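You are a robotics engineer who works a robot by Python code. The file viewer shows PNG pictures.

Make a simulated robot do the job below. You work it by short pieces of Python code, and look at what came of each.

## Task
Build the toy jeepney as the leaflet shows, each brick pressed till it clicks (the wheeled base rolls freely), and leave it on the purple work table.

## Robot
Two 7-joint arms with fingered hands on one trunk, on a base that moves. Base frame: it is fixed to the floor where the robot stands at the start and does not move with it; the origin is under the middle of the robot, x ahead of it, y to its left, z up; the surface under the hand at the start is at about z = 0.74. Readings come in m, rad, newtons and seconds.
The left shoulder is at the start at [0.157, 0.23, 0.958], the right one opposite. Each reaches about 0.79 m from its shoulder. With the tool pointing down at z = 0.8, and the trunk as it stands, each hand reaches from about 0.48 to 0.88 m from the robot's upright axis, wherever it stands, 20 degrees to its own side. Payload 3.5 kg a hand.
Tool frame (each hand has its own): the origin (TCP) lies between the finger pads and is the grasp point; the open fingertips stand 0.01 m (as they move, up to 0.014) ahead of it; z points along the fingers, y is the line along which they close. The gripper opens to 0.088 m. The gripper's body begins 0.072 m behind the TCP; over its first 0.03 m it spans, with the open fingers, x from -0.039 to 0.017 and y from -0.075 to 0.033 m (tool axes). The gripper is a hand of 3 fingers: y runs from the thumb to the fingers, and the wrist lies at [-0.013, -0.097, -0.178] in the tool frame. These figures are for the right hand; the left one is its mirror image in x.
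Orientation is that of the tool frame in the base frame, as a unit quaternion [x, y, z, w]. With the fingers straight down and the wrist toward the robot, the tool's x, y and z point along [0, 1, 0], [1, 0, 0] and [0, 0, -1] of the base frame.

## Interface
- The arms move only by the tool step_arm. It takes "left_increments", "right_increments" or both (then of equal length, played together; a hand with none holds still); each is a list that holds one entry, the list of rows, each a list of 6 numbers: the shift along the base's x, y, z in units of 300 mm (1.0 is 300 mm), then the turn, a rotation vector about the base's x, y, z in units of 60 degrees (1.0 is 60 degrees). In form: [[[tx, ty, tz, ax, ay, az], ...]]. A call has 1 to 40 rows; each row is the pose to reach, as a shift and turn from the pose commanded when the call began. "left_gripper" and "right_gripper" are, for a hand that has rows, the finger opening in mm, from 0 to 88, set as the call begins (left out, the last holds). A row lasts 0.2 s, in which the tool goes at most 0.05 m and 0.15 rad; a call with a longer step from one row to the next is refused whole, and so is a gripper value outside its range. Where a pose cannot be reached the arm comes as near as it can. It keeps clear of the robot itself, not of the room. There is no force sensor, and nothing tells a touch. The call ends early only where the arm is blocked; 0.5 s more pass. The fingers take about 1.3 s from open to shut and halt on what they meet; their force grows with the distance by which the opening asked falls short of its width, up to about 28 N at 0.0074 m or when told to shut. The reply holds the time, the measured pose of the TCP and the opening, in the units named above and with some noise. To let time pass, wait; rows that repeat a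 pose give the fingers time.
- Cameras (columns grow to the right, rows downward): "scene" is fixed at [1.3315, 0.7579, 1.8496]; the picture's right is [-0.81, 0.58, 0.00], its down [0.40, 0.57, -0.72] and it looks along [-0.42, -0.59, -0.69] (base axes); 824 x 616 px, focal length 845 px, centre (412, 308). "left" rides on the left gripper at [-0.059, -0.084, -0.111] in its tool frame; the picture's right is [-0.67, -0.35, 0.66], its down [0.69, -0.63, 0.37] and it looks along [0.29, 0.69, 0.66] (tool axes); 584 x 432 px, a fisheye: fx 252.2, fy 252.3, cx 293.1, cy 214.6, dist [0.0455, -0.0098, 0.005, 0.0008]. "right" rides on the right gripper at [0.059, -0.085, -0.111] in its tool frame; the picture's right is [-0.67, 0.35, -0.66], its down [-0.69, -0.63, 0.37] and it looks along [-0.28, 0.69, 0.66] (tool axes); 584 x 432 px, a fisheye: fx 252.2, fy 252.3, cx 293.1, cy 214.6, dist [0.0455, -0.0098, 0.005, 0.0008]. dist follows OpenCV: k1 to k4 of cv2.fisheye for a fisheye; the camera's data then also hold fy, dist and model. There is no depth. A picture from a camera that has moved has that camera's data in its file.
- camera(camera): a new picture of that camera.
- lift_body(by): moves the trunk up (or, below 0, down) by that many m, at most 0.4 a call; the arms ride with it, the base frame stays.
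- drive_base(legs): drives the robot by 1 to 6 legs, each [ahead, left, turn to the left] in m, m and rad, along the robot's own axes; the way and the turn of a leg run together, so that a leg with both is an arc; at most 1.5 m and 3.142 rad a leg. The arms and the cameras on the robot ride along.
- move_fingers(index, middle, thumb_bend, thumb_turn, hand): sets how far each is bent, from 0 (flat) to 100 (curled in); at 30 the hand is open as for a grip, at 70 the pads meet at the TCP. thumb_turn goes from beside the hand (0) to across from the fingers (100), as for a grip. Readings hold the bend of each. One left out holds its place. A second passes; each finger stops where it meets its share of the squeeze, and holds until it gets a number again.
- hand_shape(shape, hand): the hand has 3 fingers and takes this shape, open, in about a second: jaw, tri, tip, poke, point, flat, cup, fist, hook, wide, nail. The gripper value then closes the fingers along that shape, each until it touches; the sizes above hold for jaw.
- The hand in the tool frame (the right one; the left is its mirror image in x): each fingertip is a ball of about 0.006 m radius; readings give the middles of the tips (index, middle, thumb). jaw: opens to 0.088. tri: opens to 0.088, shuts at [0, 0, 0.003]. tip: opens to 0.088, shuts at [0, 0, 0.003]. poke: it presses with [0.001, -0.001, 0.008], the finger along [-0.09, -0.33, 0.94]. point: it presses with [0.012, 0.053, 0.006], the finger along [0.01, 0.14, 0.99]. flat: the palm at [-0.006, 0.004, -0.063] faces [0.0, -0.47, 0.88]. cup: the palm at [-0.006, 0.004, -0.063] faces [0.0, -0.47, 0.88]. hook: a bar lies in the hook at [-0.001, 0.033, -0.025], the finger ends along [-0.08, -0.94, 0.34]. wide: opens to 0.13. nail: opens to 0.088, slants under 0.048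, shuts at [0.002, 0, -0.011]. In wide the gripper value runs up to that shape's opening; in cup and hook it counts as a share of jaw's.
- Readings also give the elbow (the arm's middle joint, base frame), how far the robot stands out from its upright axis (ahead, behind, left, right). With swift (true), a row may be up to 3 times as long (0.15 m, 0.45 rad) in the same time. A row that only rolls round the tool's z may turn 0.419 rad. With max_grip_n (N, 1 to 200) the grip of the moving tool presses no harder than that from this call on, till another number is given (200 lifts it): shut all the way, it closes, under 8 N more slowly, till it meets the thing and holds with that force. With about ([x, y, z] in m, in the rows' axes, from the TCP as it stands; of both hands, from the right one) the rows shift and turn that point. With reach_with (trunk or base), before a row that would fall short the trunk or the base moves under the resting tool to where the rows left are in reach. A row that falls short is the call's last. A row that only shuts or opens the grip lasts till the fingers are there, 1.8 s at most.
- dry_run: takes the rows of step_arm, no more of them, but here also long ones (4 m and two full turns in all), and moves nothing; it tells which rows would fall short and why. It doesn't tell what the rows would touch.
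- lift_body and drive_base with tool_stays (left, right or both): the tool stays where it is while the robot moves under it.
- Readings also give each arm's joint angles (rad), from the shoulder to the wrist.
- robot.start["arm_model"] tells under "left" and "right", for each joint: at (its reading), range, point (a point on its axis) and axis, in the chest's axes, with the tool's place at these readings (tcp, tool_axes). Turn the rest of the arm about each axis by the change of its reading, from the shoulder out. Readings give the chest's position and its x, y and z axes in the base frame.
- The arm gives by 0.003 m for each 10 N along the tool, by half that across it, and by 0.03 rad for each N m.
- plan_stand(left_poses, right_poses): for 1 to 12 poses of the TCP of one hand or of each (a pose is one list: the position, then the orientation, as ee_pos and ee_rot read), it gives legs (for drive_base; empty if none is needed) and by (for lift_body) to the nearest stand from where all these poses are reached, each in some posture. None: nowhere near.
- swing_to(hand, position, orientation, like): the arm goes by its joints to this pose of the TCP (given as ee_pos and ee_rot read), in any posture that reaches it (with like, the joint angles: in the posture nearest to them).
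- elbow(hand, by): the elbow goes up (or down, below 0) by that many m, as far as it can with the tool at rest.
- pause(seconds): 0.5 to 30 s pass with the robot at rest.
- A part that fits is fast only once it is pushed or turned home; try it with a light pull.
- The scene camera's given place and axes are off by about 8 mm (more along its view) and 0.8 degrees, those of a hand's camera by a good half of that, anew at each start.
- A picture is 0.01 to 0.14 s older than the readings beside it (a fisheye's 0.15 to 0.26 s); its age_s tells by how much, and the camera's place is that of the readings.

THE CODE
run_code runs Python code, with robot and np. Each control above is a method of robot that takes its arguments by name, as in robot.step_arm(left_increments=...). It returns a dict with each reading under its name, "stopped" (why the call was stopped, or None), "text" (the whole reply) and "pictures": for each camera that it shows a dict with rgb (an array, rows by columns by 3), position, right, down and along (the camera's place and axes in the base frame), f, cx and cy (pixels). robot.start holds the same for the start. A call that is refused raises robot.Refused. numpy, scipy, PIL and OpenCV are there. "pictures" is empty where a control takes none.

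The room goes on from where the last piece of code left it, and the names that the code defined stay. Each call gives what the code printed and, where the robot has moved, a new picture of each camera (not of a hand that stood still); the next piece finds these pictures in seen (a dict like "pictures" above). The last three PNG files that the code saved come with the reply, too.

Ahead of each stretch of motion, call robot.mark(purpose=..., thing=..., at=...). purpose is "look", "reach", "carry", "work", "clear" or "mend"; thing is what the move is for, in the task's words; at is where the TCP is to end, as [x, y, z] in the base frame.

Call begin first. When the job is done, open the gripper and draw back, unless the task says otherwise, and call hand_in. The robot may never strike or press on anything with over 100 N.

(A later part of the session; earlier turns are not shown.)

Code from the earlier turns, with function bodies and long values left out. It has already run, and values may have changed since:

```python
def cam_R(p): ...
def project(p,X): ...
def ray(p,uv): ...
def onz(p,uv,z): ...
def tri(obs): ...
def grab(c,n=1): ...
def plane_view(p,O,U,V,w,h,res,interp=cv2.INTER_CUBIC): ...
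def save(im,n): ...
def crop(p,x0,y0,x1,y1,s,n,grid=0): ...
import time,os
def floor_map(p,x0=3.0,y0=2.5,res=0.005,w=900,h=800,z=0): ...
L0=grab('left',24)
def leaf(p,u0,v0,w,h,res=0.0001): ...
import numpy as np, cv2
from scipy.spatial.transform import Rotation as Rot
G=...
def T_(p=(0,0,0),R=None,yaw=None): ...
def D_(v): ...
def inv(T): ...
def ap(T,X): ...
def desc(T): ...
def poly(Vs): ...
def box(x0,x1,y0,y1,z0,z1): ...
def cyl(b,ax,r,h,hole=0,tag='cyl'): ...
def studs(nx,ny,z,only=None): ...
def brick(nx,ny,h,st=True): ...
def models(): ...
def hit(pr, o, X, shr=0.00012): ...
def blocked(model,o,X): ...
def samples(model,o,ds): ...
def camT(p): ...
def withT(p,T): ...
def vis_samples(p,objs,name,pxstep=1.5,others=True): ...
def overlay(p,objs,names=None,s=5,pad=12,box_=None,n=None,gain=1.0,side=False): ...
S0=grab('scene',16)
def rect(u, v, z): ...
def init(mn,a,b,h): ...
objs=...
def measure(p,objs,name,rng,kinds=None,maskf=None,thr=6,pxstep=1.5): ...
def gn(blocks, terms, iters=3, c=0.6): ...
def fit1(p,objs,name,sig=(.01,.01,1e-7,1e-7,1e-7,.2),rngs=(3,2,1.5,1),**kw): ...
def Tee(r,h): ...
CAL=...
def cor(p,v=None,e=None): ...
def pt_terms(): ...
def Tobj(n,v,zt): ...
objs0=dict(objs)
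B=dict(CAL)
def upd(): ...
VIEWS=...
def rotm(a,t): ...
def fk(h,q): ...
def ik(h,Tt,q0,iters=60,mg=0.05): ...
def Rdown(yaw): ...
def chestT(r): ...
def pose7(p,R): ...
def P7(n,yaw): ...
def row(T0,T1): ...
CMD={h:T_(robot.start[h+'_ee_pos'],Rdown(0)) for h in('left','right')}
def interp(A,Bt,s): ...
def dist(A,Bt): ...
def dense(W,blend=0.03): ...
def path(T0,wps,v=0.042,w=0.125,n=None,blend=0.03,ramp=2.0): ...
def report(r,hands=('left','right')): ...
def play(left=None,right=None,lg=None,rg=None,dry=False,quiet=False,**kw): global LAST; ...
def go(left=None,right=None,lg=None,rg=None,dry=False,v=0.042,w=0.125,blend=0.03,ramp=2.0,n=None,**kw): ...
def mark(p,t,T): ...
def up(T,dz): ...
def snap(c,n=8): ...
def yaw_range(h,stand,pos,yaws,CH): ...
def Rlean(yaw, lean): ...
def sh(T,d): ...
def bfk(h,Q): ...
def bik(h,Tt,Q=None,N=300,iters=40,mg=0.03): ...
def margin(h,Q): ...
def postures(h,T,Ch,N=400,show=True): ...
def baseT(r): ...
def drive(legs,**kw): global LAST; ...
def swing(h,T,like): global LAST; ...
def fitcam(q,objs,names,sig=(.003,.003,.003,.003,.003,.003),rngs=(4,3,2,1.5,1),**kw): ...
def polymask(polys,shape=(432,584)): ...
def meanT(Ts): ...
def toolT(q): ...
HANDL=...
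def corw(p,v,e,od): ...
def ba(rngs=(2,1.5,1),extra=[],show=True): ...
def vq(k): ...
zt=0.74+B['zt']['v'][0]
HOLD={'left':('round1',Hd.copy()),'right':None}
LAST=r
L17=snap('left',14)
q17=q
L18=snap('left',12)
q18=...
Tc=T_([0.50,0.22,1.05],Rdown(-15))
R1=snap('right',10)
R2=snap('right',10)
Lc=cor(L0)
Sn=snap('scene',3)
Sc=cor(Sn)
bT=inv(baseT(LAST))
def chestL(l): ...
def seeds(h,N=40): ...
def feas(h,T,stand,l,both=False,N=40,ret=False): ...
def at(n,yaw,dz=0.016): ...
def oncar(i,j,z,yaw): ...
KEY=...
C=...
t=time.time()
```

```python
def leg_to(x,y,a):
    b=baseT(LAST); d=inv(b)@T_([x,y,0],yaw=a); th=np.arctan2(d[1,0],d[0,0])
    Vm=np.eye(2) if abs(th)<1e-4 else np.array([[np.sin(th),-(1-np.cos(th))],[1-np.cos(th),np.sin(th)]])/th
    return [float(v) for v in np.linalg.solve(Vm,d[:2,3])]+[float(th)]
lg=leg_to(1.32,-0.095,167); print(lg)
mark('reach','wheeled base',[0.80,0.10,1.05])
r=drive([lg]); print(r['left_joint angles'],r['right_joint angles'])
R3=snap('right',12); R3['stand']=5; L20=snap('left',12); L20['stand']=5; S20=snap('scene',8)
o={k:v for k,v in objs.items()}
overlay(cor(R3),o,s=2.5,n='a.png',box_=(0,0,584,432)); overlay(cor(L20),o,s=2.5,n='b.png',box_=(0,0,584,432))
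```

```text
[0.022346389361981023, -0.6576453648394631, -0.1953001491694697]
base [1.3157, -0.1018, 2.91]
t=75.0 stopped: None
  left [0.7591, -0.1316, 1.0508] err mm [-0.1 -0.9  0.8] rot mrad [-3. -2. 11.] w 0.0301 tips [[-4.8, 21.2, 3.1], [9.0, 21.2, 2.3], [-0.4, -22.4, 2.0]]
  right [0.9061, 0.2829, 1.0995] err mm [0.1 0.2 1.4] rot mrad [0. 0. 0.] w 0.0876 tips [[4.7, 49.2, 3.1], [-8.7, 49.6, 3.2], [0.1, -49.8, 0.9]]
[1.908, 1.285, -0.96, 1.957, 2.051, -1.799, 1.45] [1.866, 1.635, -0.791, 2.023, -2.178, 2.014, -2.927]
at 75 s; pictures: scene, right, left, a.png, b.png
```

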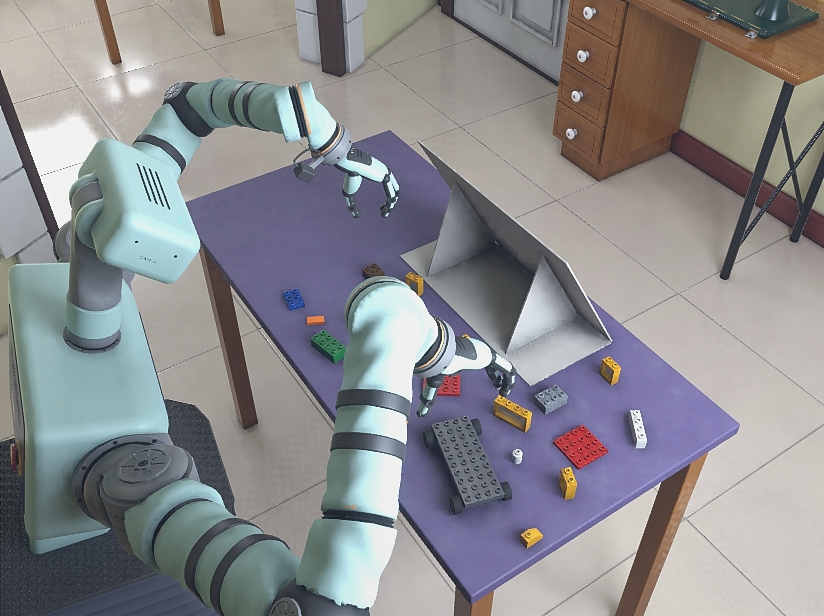

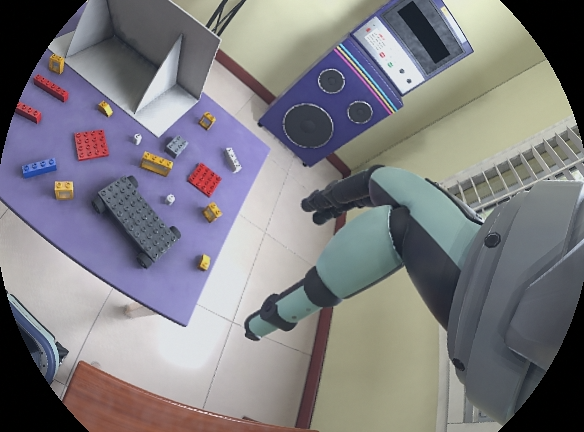

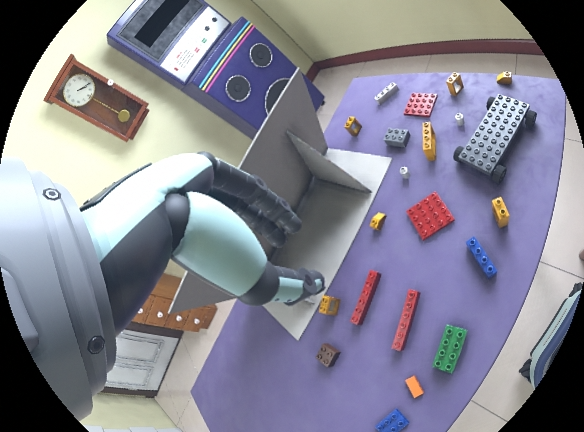

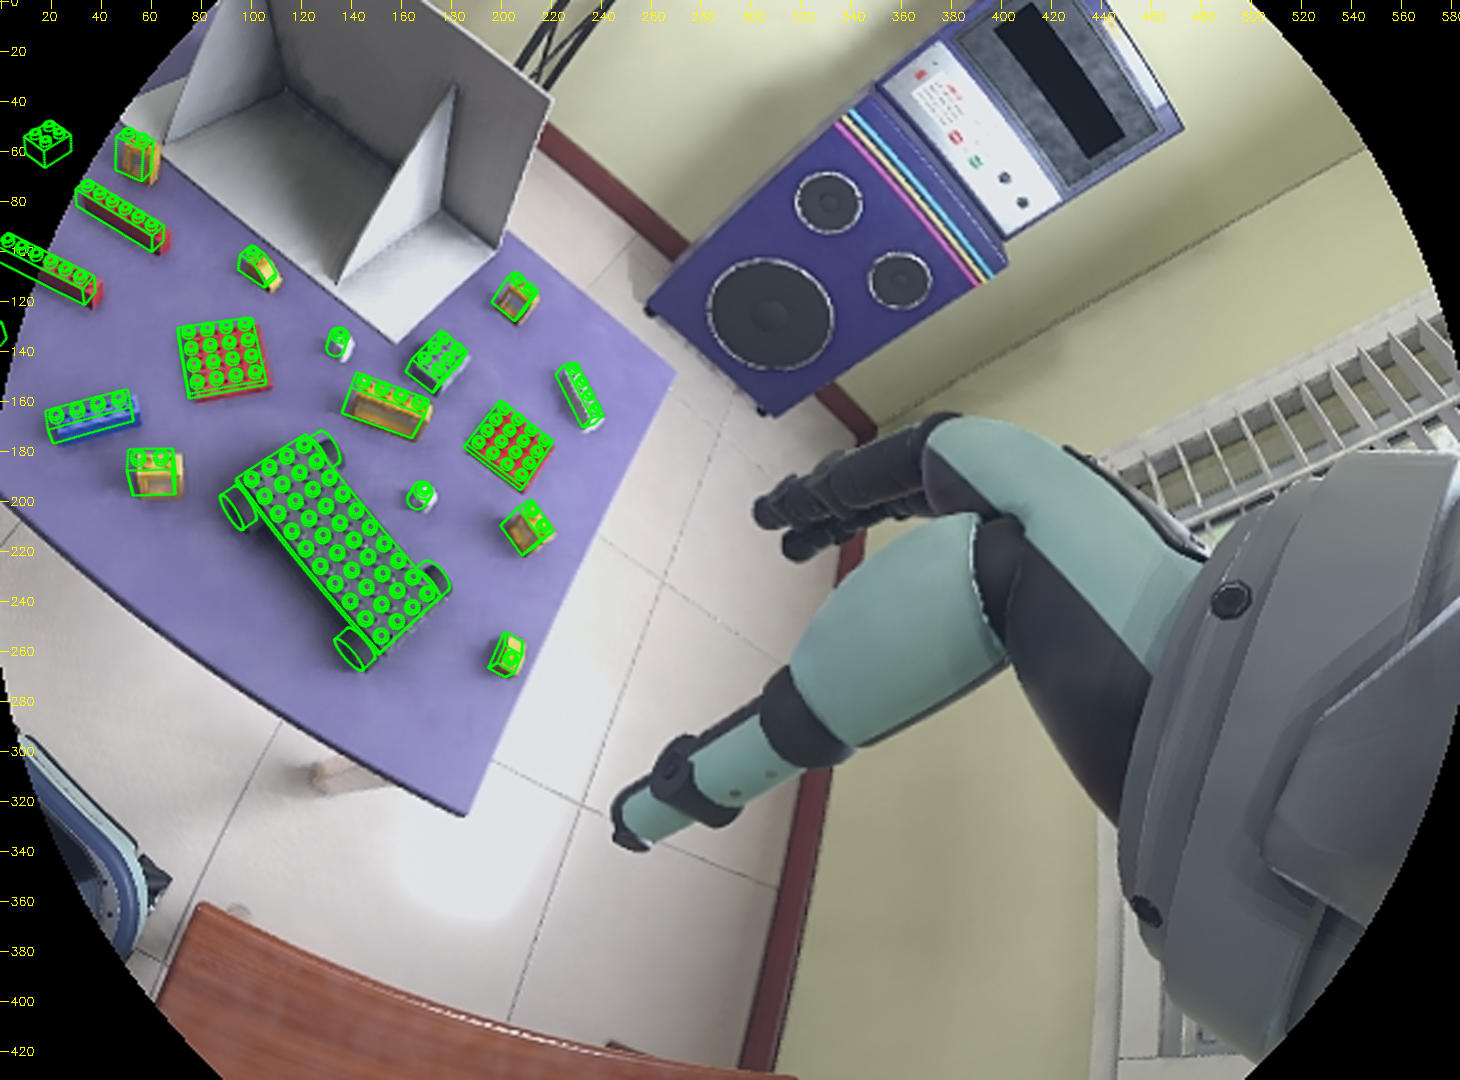

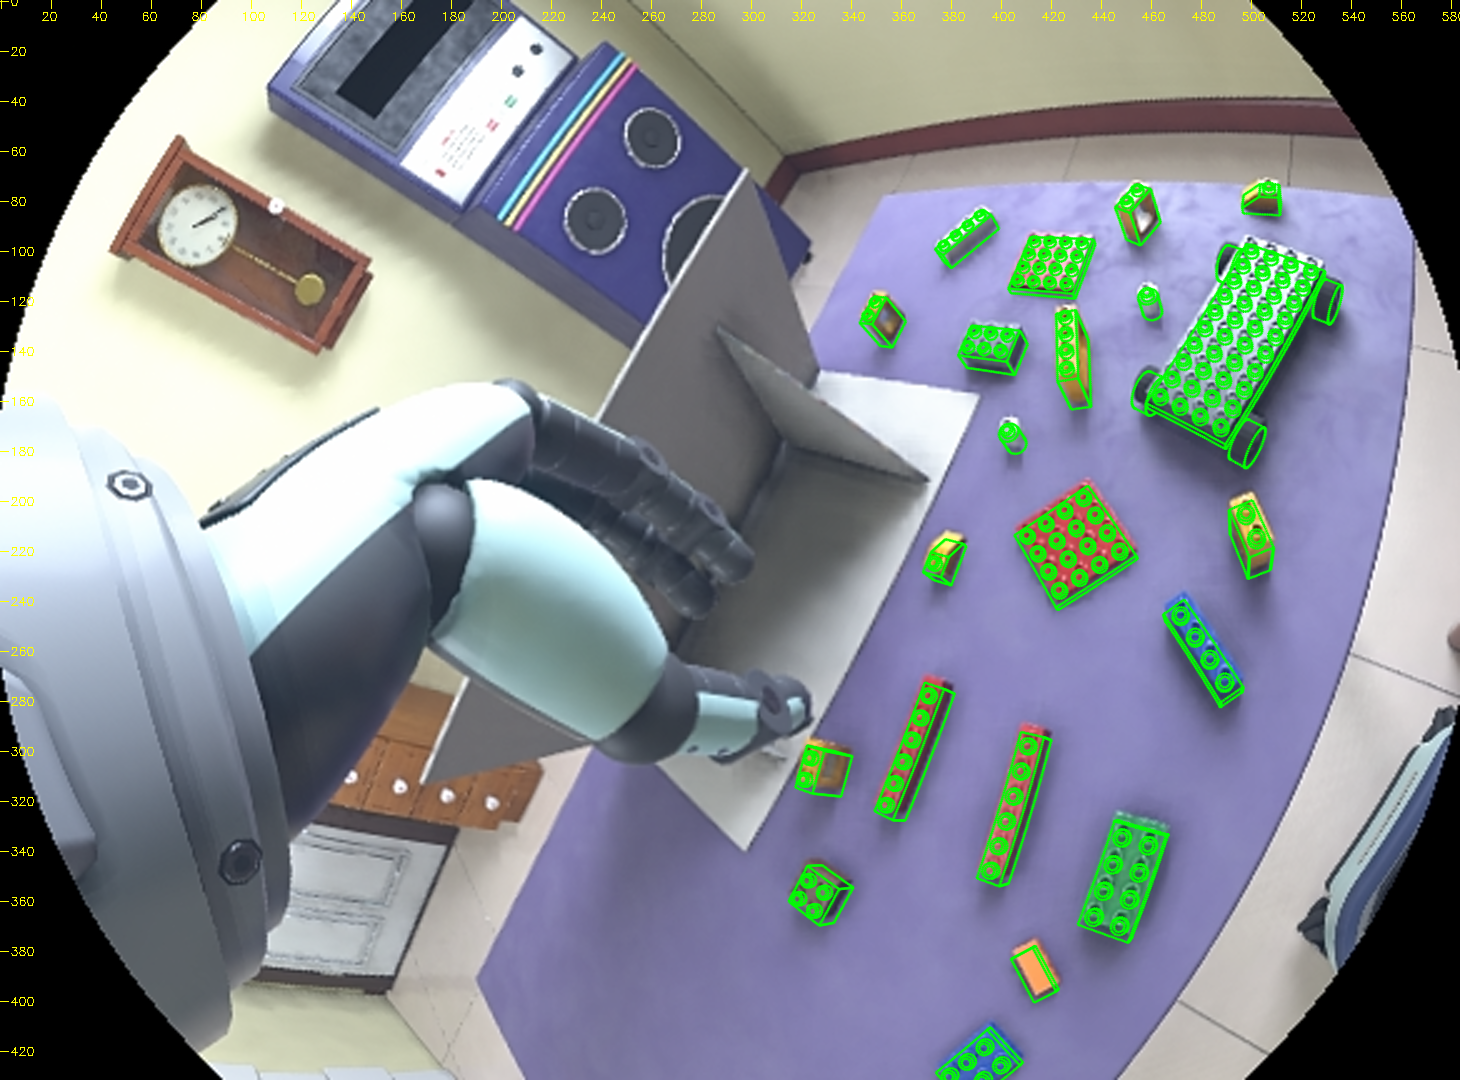

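```python
objs0['r1']=objs['r1']; B['r1']=dict(v=np.zeros(3),sig=[.01,.01,1e-3])
upd()
def add_views(lst,rng0=(5,4,3)):
    ex=[]
    for p,names in lst:
        k=len(VIEWS); VIEWS.append((p,names)); en='e%d'%k; on='od%d'%p.get('stand',0)
        B[en]=dict(v=np.zeros(6),sig=[.0006]*3+[.002]*3)
        if on not in B: B[on]=dict(v=np.zeros(4),sig=[.004,.004,.0005,.005])
        q,b=fitcam(vq(k),objs,names,sig=(.005,.005,.003,.006,.006,.006),rngs=rng0,kinds=['sil','crease','cyl_sil','bot'])
        q,b=fitcam(q,objs,names,sig=(.005,.005,.003,.006,.006,.006),rngs=(2,1.5,1))
        for n in names:
            X=np.array([[0,0,0.01]]); uv=project(q,ap(objs[n][1],X))
            ex.append(([p['cam'],en,on,n,'zt'],lambda v,e,od,o,z,n=n,X=X,uv=uv,p=p:(project(corw(p,v,e,od),ap(Tobj(n,o,z),X))-uv).ravel(),100,False))
    ba((1,),ex,show=False); ba((1.5,1,1))
for k in range(1,6): B['e%d'%k]['sig']=[.0006]*3+[.002]*3
VIEWS[0]=(S0,[n for n in VIEWS[0][1] if n!='car']); VIEWS[1]=(L0,[n for n in VIEWS[1][1] if n!='car'])
L18['stand']=2
HANDR=HANDL[:,::-1].copy()
add_views([(L17,['scr','round2','roofA','roofB','winC','winA','slope1']),
 (L20,['white','roofB','winC','slope1','winD','grey','scr','r1','round2','roofA','winA','slope2','blue','red1','red2','brown','green','tile']),
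 (R3,['white','roofB','winC','slope1','winD','grey','scr','r1','round2','roofA','winA','slope2','blue','red2','winB']),
 (R2,['bplate','tile','green','red1','blue','roofA','slope2','winA']),(R1,['bplate','tile','brown','red2','winB','roofA'])])
overlay(vq(7),objs,s=4,n='a.png',box_=(300,60,560,432)); overlay(vq(8),objs,s=5,n='b.png',box_=(0,40,260,280))
```

```text
scene [  3.2  -0.1 -13.1   4.4   7.6   8.8] [2.6 2.3 1.5 1.5 1.8 1.3]
left [ 3.6  5.4  1.2 -0.7 -2.  -6.6] [0.5 0.5 0.7 1.3 1.3 1.4]
right [-1.6  2.6 -7.7  4.   3.2 -0.9] [0.9 0.9 1.1 2.1 1.9 2. ]
zt [-1.6] [0.6]
e0 [0. 0. 0. 0. 0. 0.] [0. 0. 0. 0. 0. 0.]
e1 [ 0.2 -0.3  0.1  0.1  0.3 -1. ] [0.5 0.5 0.4 1.2 1.3 1.1]
e2 [ 0.3  0.2 -0.1  1.   0.5 -1. ] [0.4 0.4 0.5 1.2 1.3 1.4]
e3 [ 0.   0.7 -0.  -1.   0.4 -0.1] [0.4 0.4 0.5 1.1 1.4 1.3]
od0 [0. 0. 0. 0.] [0. 0. 0. 0.]
e4 [ 0.2 -0.8 -0.6 -0.  -1.1  1.7] [0.6 0.5 0.5 1.5 1.6 1.5]
od1 [-1.1  0.4  0.8 -1. ] [0.9 0.8 0.4 2.3]
e5 [-0.1 -0.1 -0.1  0.2 -0.1 -0. ] [0.5 0.5 0.6 1.9 1.8 2. ]
e6 [ 0.4  0.2  0.4 -0.6  1.8 -0. ] [0.5 0.6 0.5 1.5 1.4 1.5]
od2 [ 0.3  1.  -0.4 -1.5] [0.9 0.9 0.4 2.1]
e7 [-0.1  0.4  0.2 -0.3 -0.4 -0.4] [0.5 0.6 0.5 1.4 1.5 1.5]
od5 [ 2.3 -3.7  0.1 -0.3] [1.3 1.1 0.4 1.9]
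e8 [ 0.5  0.2 -0.2  0.2  1.2  0.1] [0.6 0.6 0.6 1.7 1.6 1.7]
e9 [ 0.  -0.  -0.  -0.   0.4 -0.3] [0.6 0.6 0.6 1.8 1.7 1.8]
od4 [0.6 0.5 0.  1.2] [2.1 1.6 0.5 2.8]
e10 [-0.1  0.1 -0.  -0.1 -0.4  0.1] [0.6 0.6 0.6 1.7 1.7 1.9]
od3 [-0.6 -4.8 -0.   0. ] [2.1 1.8 0.5 3.1]
at 75 s; pictures: a.png, b.png
```

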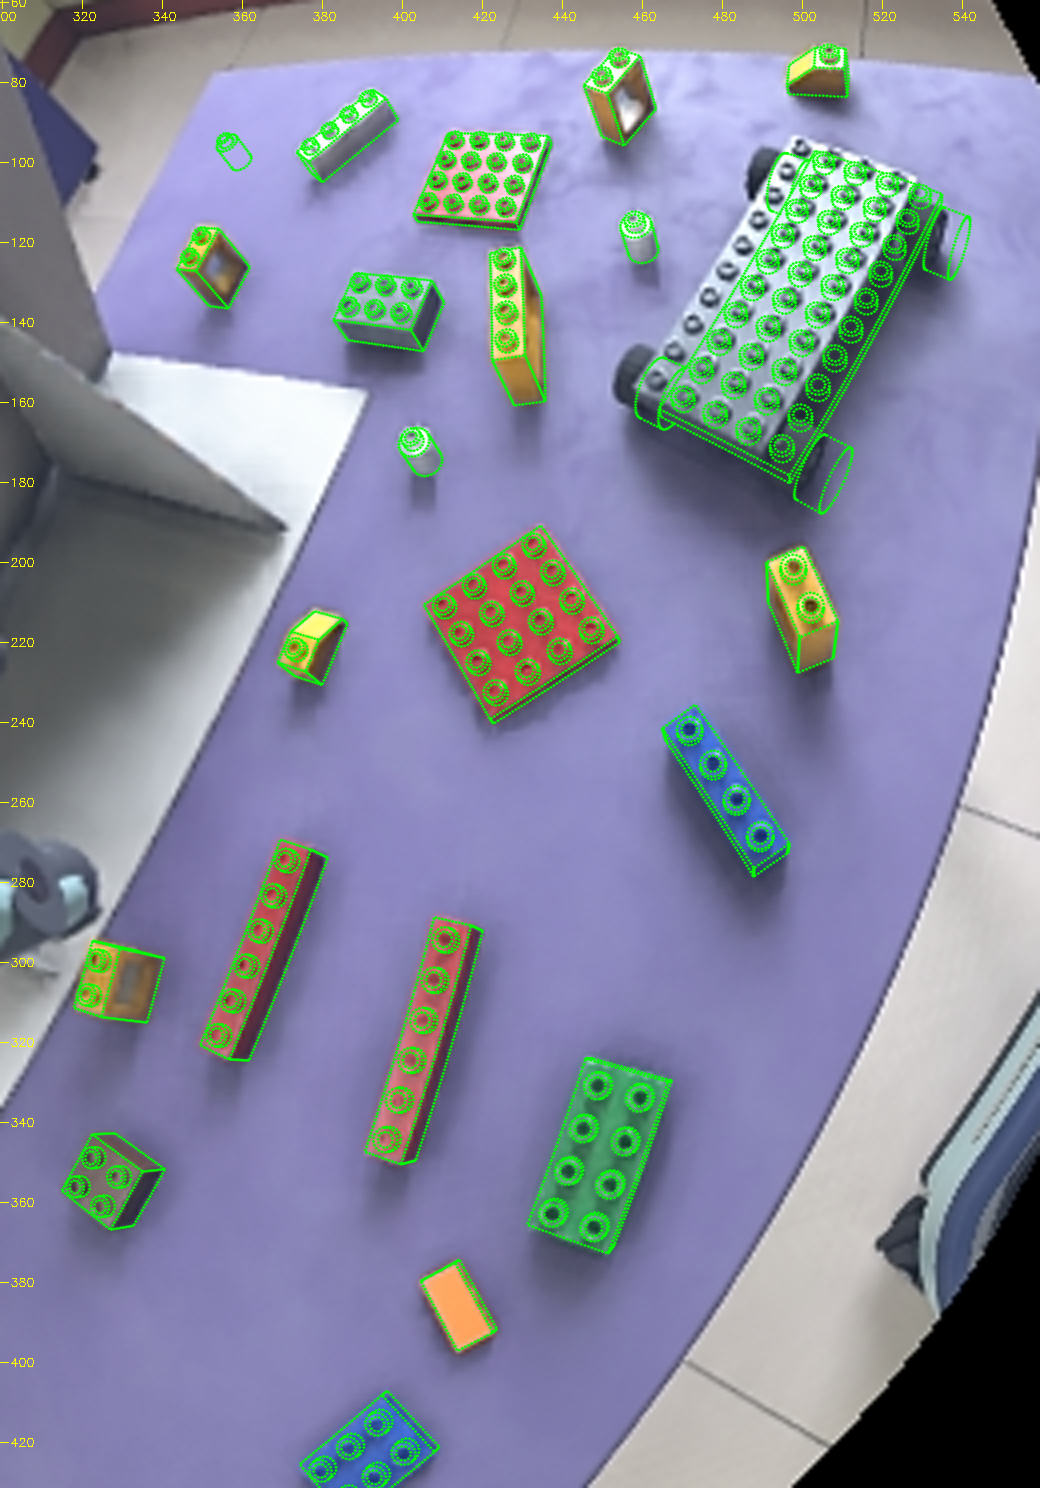

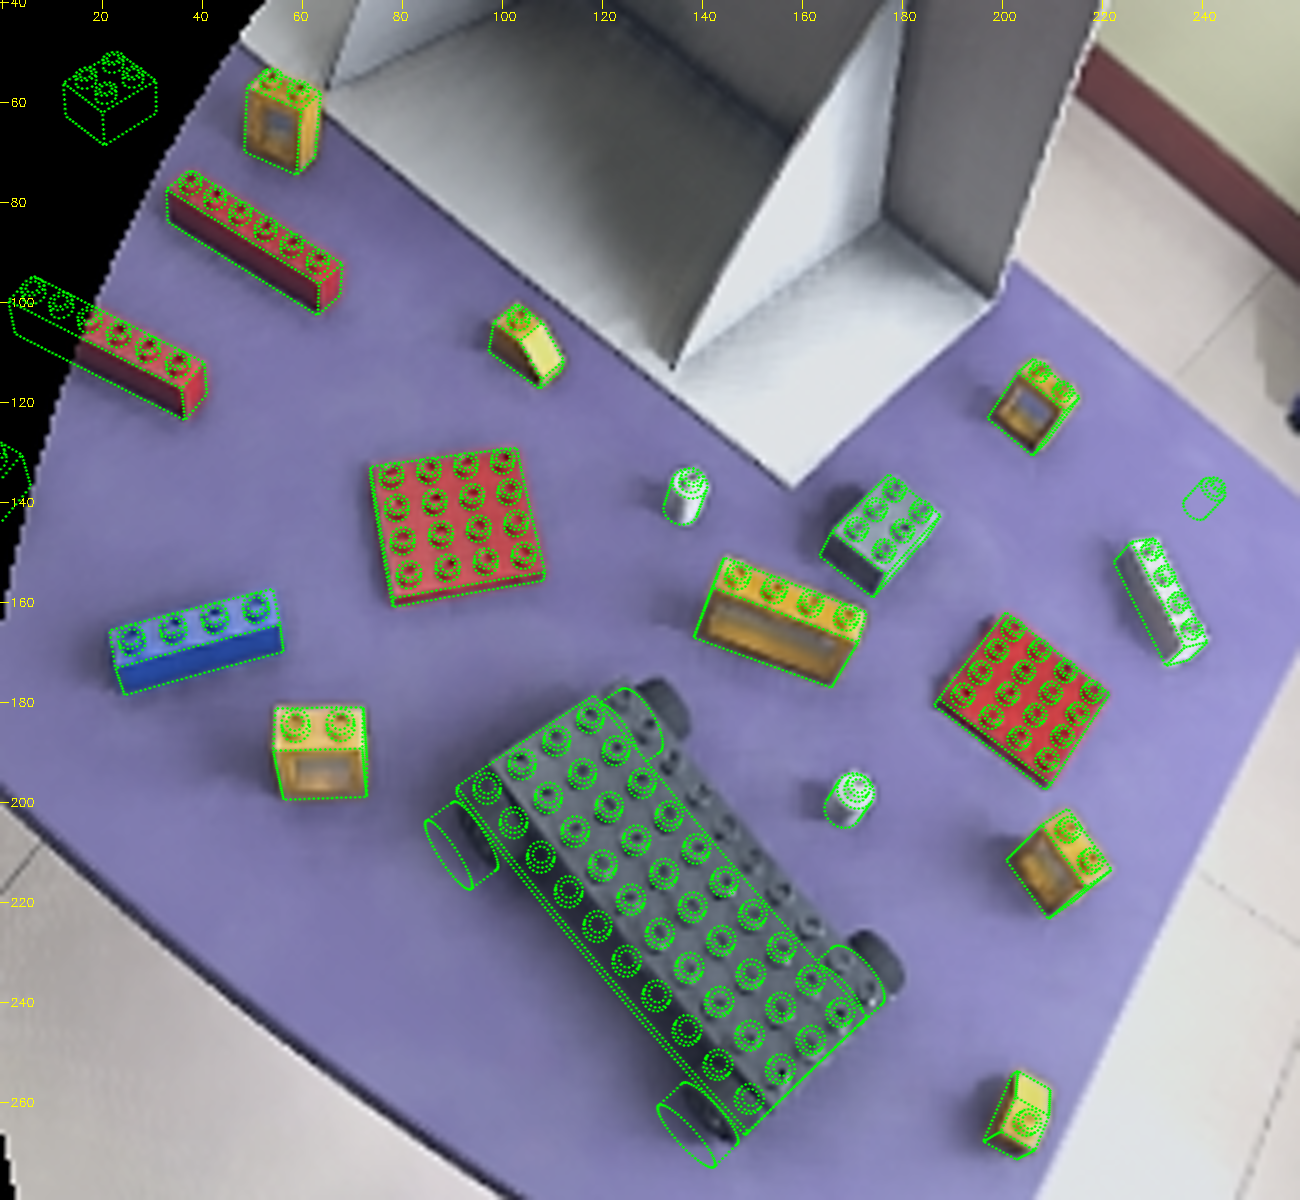

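```python
zt=0.74+B['zt']['v'][0]
WS={k:v for k,v in objs.items() if k!='round1'}
G.update(DECK=0.032,DT=0.0064,WR=0.0144); M=models()
best=[]
q17v=vq(6); q17v['mask']=HANDL
views=[vq(7),vq(8),q17v,vq(0),vq(1)]
for dk in(0.030,0.032,0.034,0.036):
    o={'car':('car',T_([0.7975,0.1752,zt+dk],yaw=71.34))}
    b,st=fit1(views,o,'car',sig=(.005,.005,.005,1e-7,1e-7,.05),rngs=(2.5,2,1.5,1,1),kinds=['stud_top','hole','sil','crease'])
    print(dk,desc(o['car'][1]),o['car'][1][2,3]-zt,st); best.append((sum(s[2] for s in st),o))
o=min(best,key=lambda x:x[0])[1]; WS['car']=o['car']; G['DECK']=o['car'][1][2,3]-zt; M=models()
overlay(q17v,o,s=7,box_=(230,70,400,200),n='a.png'); overlay(vq(7),o,s=9,n='b.png'); overlay(vq(4),o,s=10,n='c.png')
```

```text
0.03 mm[797.22 174.36 769.30] yaw 71.55 pitch 0.00 roll 0.00 0.0309208727700363 [(867, 869, 0.46), (867, 880, 0.4), (1089, 1167, 0.52), (984, 986, 0.38), (774, 804, 0.38)]
0.032 mm[796.98 174.02 769.59] yaw 71.63 pitch 0.00 roll 0.00 0.03121429230900996 [(867, 869, 0.45), (868, 880, 0.4), (1108, 1167, 0.35), (984, 986, 0.44), (777, 804, 0.38)]
0.034 mm[797.61 175.27 772.64] yaw 71.39 pitch 0.00 roll 0.00 0.0342651186722972 [(842, 869, 0.34), (863, 880, 0.4), (730, 1179, 0.5), (981, 986, 0.33), (680, 803, 0.57)]
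0.036 mm[797.92 175.36 773.39] yaw 71.37 pitch 0.00 roll 0.00 0.03501184457428019 [(839, 869, 0.36), (865, 880, 0.39), (743, 1177, 0.53), (976, 986, 0.32), (607, 803, 0.59)]
at 75 s; pictures: a.png, b.png, c.png
```

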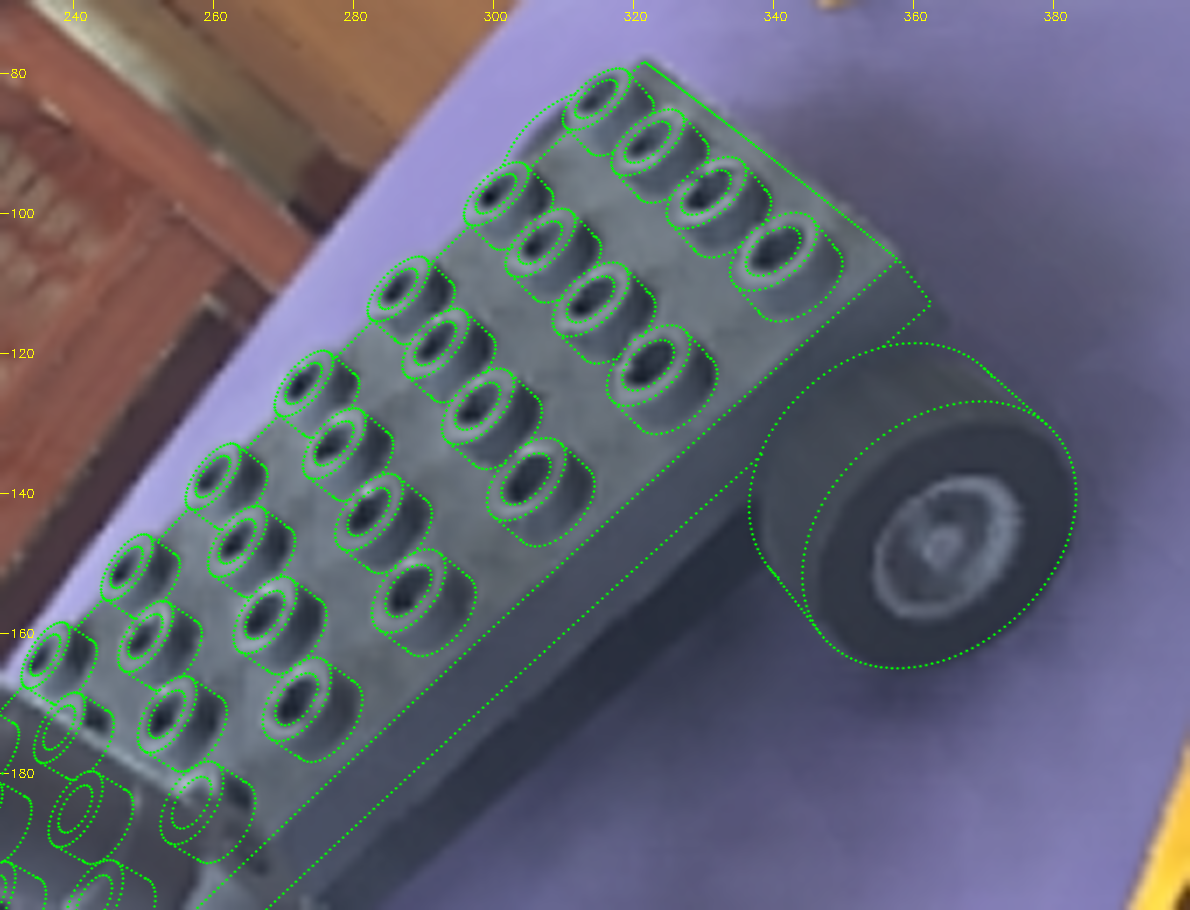

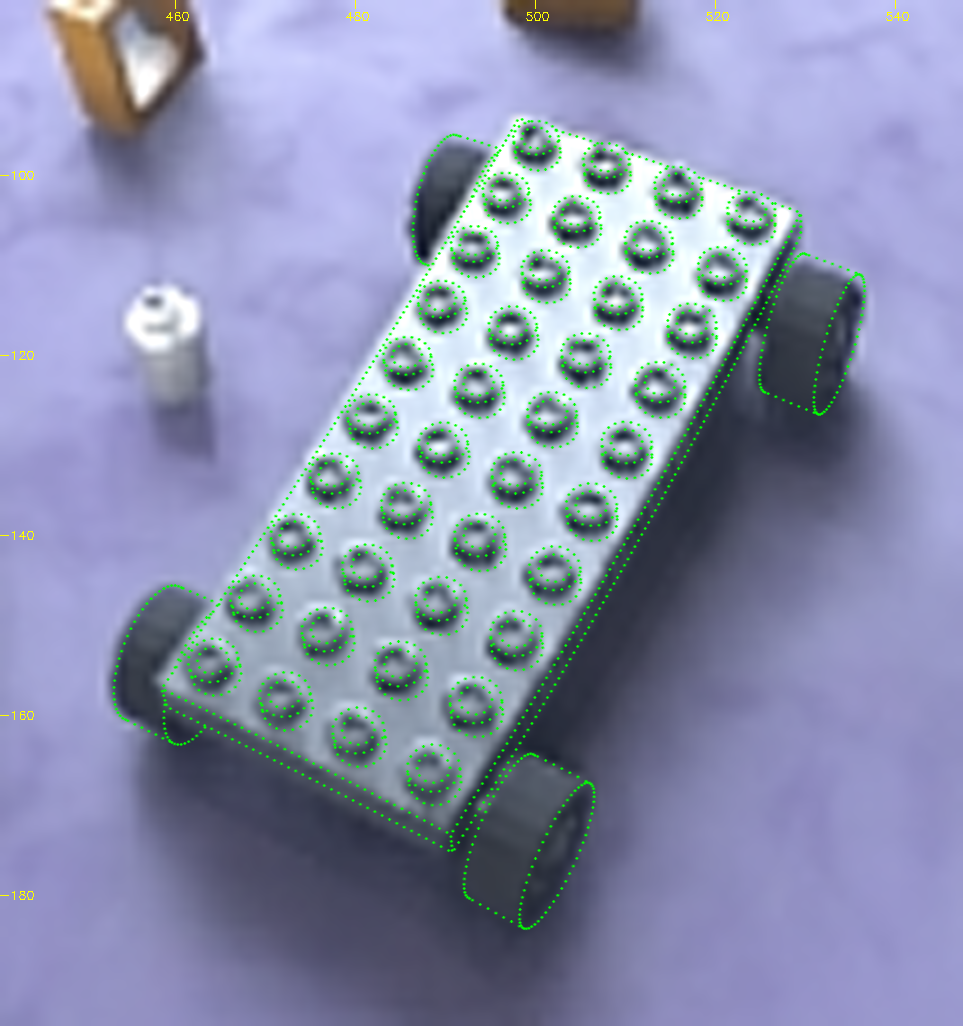

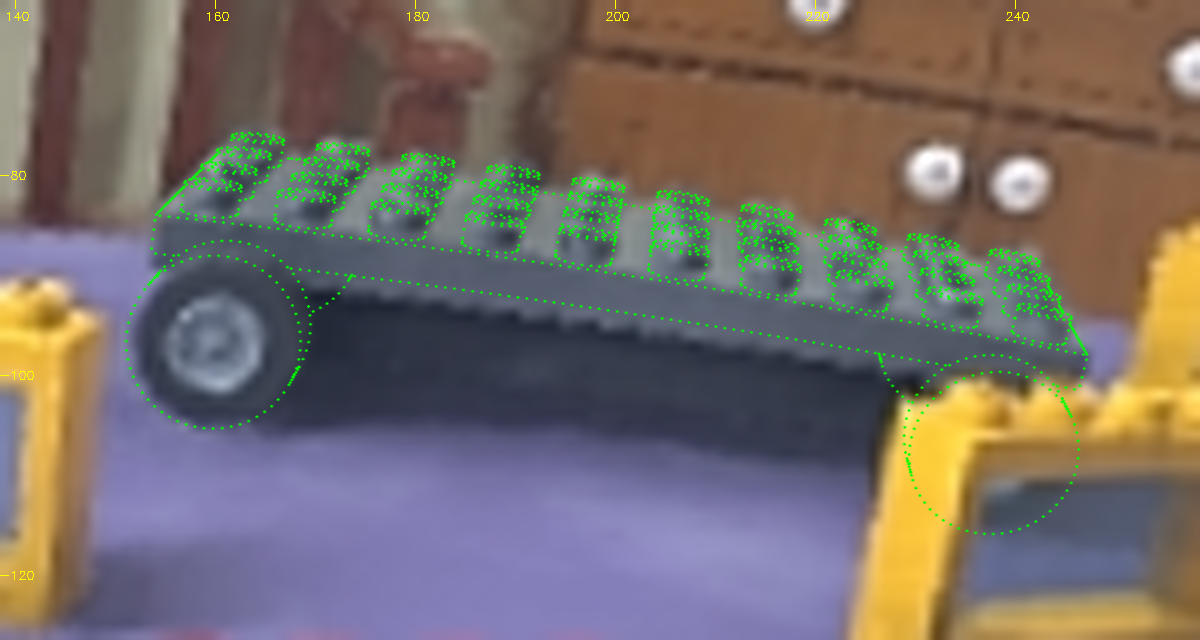

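```python
G.update(DT=0.0096,WR=0.014,WX=0.066,WY0=0.0335,WY1=0.0455); M=models()
OD=B['od5']['v'].copy()
def cw(p): return cor(p) if p['cam']=='scene' else corw(p,CAL[p['cam']]['v'],np.zeros(6),OD)
CMD['left']=toolT(vq(7)); CMD['right']=toolT(vq(8)); print(desc(CMD['left']),desc(CMD['right']))
def capsule(a,b,r0,r1=None,n=4):
    r1=r0 if r1 is None else r1; return [(np.array(a)+(np.array(b)-np.array(a))*s,r0+(r1-r0)*s) for s in np.linspace(0,1,n)]
def hand_spheres(h,w=0.03,shape='jaw'):
    y=w/2+0.0065; S=[]
    for k,(xt,xk) in enumerate([(0.005 if shape=='jaw' else 0,0.011),(-0.009,-0.013)]):
        pip=(0.5*(xt+xk),0.55*y+0.024,-0.032)
        if shape=='tip' and k==1: S+=capsule((-0.007,-0.003,-0.04),(-0.011,0.027,-0.033),0.008)+capsule((-0.011,0.027,-0.033),(xk,0.022,-0.073),0.009); continue
        S+=capsule((xt,y,0.003),pip,0.006,0.009,6)+capsule(pip,(xk,0.022,-0.073),0.009)
    S+=capsule((0,-y,0.002),(0.003,-0.45*y-0.018,-0.042),0.0065,0.011,6)+capsule((0.003,-0.45*y-0.018,-0.042),(0.005,-0.035,-0.08),0.013,0.018)
    S+=capsule((-0.008,0.005,-0.088),(-0.012,-0.045,-0.118),0.024,0.032,3)+[(np.array((-0.013,-0.068,-0.138)),0.04),(np.array((-0.013,-0.097,-0.178)),0.055),(np.array((0.064,-0.094,-0.12)),0.022),(np.array((0.035,-0.085,-0.135)),0.015)]
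    C=np.array([s[0] for s in S]); Rr=np.array([s[1] for s in S])
    if h=='left': C[:,0]*=-1
    return C,Rr
def hh_dist(TL_,TR_,wl=0.03,wr=0.03):
    a,ra=hand_spheres('left',wl); b,rb=hand_spheres('right',wr)
    return (np.linalg.norm(ap(TL_,a)[:,None]-ap(TR_,b)[None],axis=2)-ra[:,None]-rb[None]).min()
def obj_clear(h,T,w=0.03,shape='jaw',skip=(),W=None):
    W=WS if W is None else W; C,Rr=hand_spheres(h,w,shape); C=ap(T,C); out=[]
    for n,(mn,To) in W.items():
        if n in skip: continue
        d=M[mn]['dim']; lo=np.array([-d[0]/2,-d[1]/2,0]); hi=np.array([d[0]/2,d[1]/2,d[2]+(0 if mn=='tile' else G['SH'])])
        if mn=='car': lo[2]=-0.03
        c=ap(inv(To),C); dd=np.linalg.norm(c-np.clip(c,lo,hi),axis=1)-Rr
        if mn=='car':
            c2=np.abs(c); c2[:,2]=c[:,2]; dd=np.minimum(dd,np.linalg.norm(c2-np.clip(c2,[.052,.033,-.03],[.08,.046,-.003]),axis=1)-Rr)
        out.append((dd.min(),n))
    Lf=np.array([[0.403,0.114,0.742],[0.382,-0.305,0.742],[0.5547,0.107,1.005],[0.534,-0.312,1.005]])
    u,v=np.meshgrid(np.linspace(0,1,43),np.linspace(0,1,30)); Pl=Lf[0]+u.reshape(-1,1)*(Lf[1]-Lf[0])+v.reshape(-1,1)*(Lf[2]-Lf[0])
    for yy in(0.025,-0.228): Pl=np.vstack([Pl,np.linspace([0.588 if yy>0 else 0.576,yy,0.742],[0.52,yy,0.95],22)])
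    out.append(((np.linalg.norm(C[:,None]-Pl[None],axis=2)-Rr[:,None]).min(),'leaflet'))
    return sorted(out)
def path_clear(h,seq,w=0.03,shape='jaw',skip=()):
    best={}
    for T in dense([CMD[h]]+list(seq),1e-4)[::6]:
        for d,n in obj_clear(h,T,w,shape,skip)[:3]: best[n]=min(best.get(n,9),d)
    return [(n,round(d*1000)) for n,d in sorted(best.items(),key=lambda x:x[1])[:4]]
def hand_mask(q,h,T,w,shape='jaw',grow=0.002):
    C,Rr=hand_spheres(h,w,shape); C=ap(T,C); m=np.zeros(q['rgb'].shape[:2],np.uint8)
    for c,r_ in zip(C,Rr):
        d=np.linalg.norm(c-q['position'])
        if d<r_+0.012 or (c-q['position'])@q['along']<-r_: continue
        a=(c-q['position'])/d; u=np.cross(a,[0.1,0.2,1]); u/=np.linalg.norm(u); v=np.cross(a,u); t=np.linspace(0,6.28,16)[:,None]
        s=min((r_+grow)/d,0.95); P=project(q,q['position']+a*np.sqrt(1-s*s)+s*(np.cos(t)*u+np.sin(t)*v))
        cv2.fillConvexPoly(m,cv2.convexHull(np.clip(P,-3000,3000).astype(np.int32)),1)
    return m>0
Sq=cw(S20); im=S20['rgb'].copy()
for h,w in(('left',0.03),('right',0.088)):
    m=hand_mask(Sq,h,CMD[h],w,grow=0); im[m^cv2.erode(m.astype(np.uint8),np.ones((3,3))).astype(bool)]=(255,0,0)
crop({'rgb':im},270,70,540,430,3.5,'a.png')
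def cell(i,j,z=0.0,yaw=0): return WS['car'][1]@T_([(i-4.5)*0.016,(j-1.5)*0.016,z],yaw=yaw)
cy=np.degrees(np.arctan2(WS['car'][1][1,0],WS['car'][1][0,0])); print(cy)
Th=T_(cell(0.5,1.5,0.022)[:3,3],Rdown(120)); Tr=T_(WS['r1'][1][:3,3]+[0,0,0.0155],Rdown(190))
for j in(0,3):
    Tp=T_(cell(9,j,0.0155)[:3,3],Rdown(215)); print('hands',hh_dist(Th,Tp),obj_clear('right',Tp,0.016,'tip')[:3])
print('hands at pick',hh_dist(Th,Tr),obj_clear('right',Tr,0.03,'tip',skip=['r1'])[:3])
for y in(180,200,215): 
    T2=T_(WS['round2'][1][:3,3]+[0,0,0.0155],Rdown(y)); print(y,'hands at round2',hh_dist(Th,T2),obj_clear('right',T2,0.03,'tip',skip=['round2'])[:3])
go(left=[up(Th,0.06),Th],right=[up(Tr,0.09),up(Tr,0.035)],dry=True)
```

```text
mm[758.77 -133.82 1049.59] yaw -118.03 pitch -0.12 roll -179.87 mm[910.46 280.03 1099.83] yaw -102.88 pitch 0.17 roll 179.95
71.62708341190046
hands 0.061109308317733334 [(np.float64(0.0018999999999999555), 'car'), (np.float64(0.08511959186132441), 'slope1'), (np.float64(0.09611230686049692), 'r1')]
hands 0.05705462033124011 [(np.float64(0.001926757947552397), 'car'), (np.float64(0.060154498346536744), 'r1'), (np.float64(0.06034767426046781), 'slope1')]
hands at pick 0.021872403363972677 [(np.float64(0.016290335213650607), 'scr'), (np.float64(0.021589881189996), 'car'), (np.float64(0.04194693010298909), 'roofB')]
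180 hands at round2 -0.02824215715356814 [(np.float64(0.030650888564083503), 'scr'), (np.float64(0.04203638215879895), 'leaflet'), (np.float64(0.04410794869398582), 'roofA')]
200 hands at round2 -0.014308203044859462 [(np.float64(0.02199351764857114), 'scr'), (np.float64(0.03556636282269548), 'leaflet'), (np.float64(0.04984207683030542), 'roofA')]
215 hands at round2 -0.013662842267238937 [(np.float64(0.01696756847524905), 'scr'), (np.float64(0.03527329555366102), 'leaflet'), (np.float64(0.05514405331164004), 'roofA')]
every row is in reach
left fingertips at the last pose, as now bent (base frame): [[0.77, 0.136, 0.789], [0.758, 0.129, 0.789], [0.787, 0.096, 0.79]]
right fingertips at the last pose, as now bent (base frame): [[0.668, 0.196, 0.789], [0.665, 0.21, 0.788], [0.765, 0.218, 0.79]]
at 75 s; pictures: scene, a.png
```

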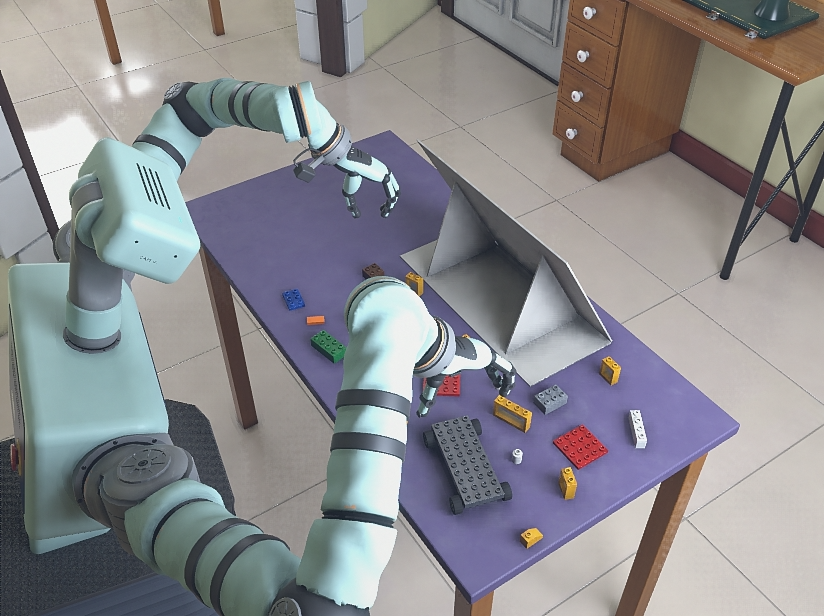

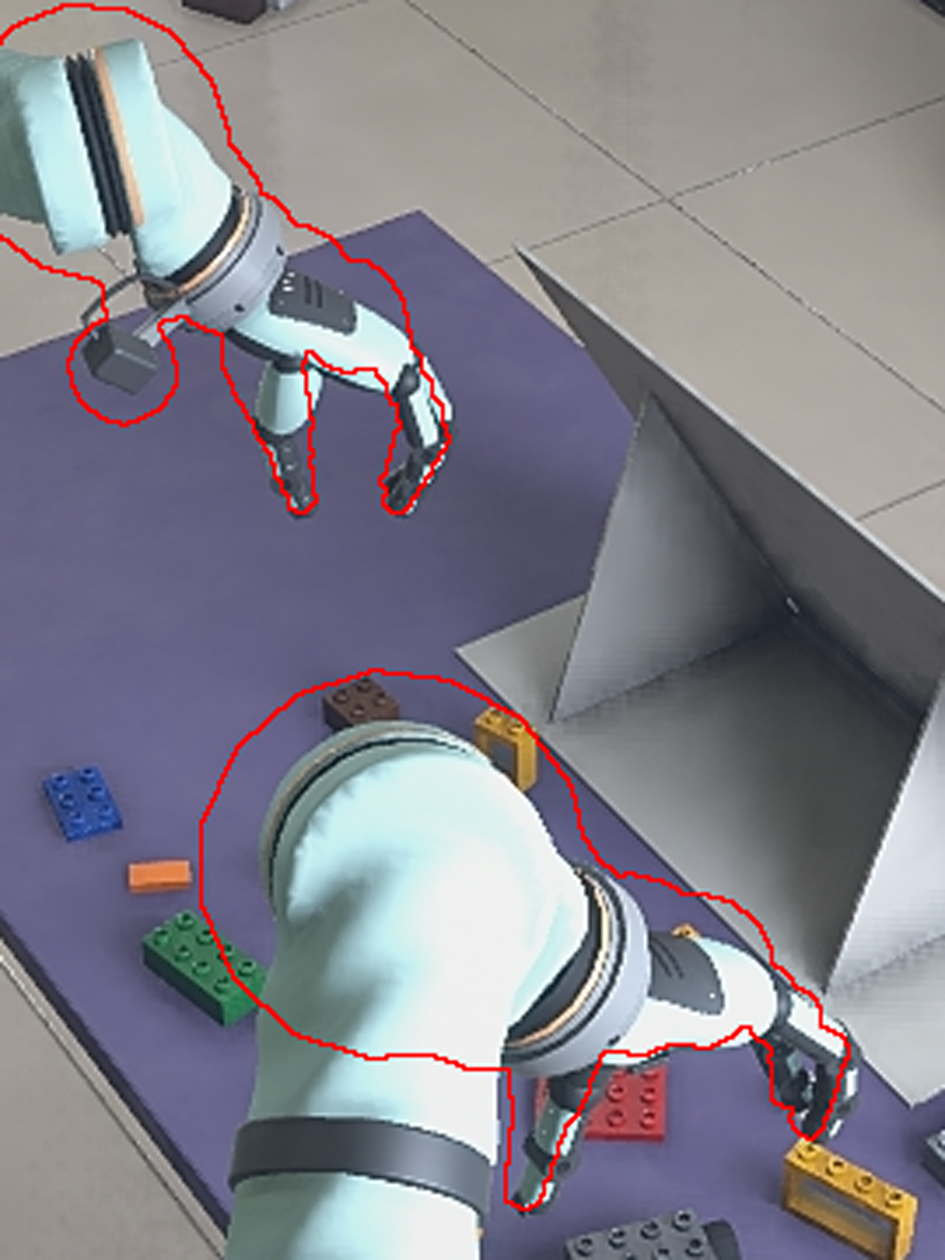

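```python
def snapw(c,n=10):
    p=snap(c,n); p['stand']=5; return cw(p)
def shape(h,s):
    global LAST
    LAST=robot.hand_shape(shape=s,hand=h); SHAPE[h]=s
SHAPE={'left':'jaw','right':'jaw'}
Tg=T_(WS['round2'][1][:3,3]+[0,0,0.0150],Rdown(192))
wp=[sh(up(Tg,0.11),[0.02,0.01,0]),up(Tg,0.028)]
print(path_clear('right',wp,0.05,'tip'),hh_dist(CMD['left'],wp[0])); go(right=wp,dry=True)
mark('reach','white round brick',Tg)
shape('right','tip')
r=go(right=wp,rg=32,blend=0.05); print(r['right_joint angles'])
R4=snapw('right',12); S21=snapw('scene',8)
overlay(R4,WS,s=2.5,n='a.png',box_=(0,0,584,432))
```

```text
[('scr', 28), ('round2', 36), ('leaflet', 49), ('car', 128)] 0.14403021456589712
every row is in reach
t=79.8 stopped: None
  right [0.6374, 0.0731, 0.7841] err mm [-2.8  1.   2.7] rot mrad [ 4. -1. -1.] w 0.0311 tips [[0.7, 21.8, 3.6], [-6.5, -2.8, -40.0], [-0.2, -23.5, 2.5]]
[1.646, 0.572, -1.267, 1.147, -2.334, 1.079, -2.815]
at 80 s; pictures: scene, right, a.png
```

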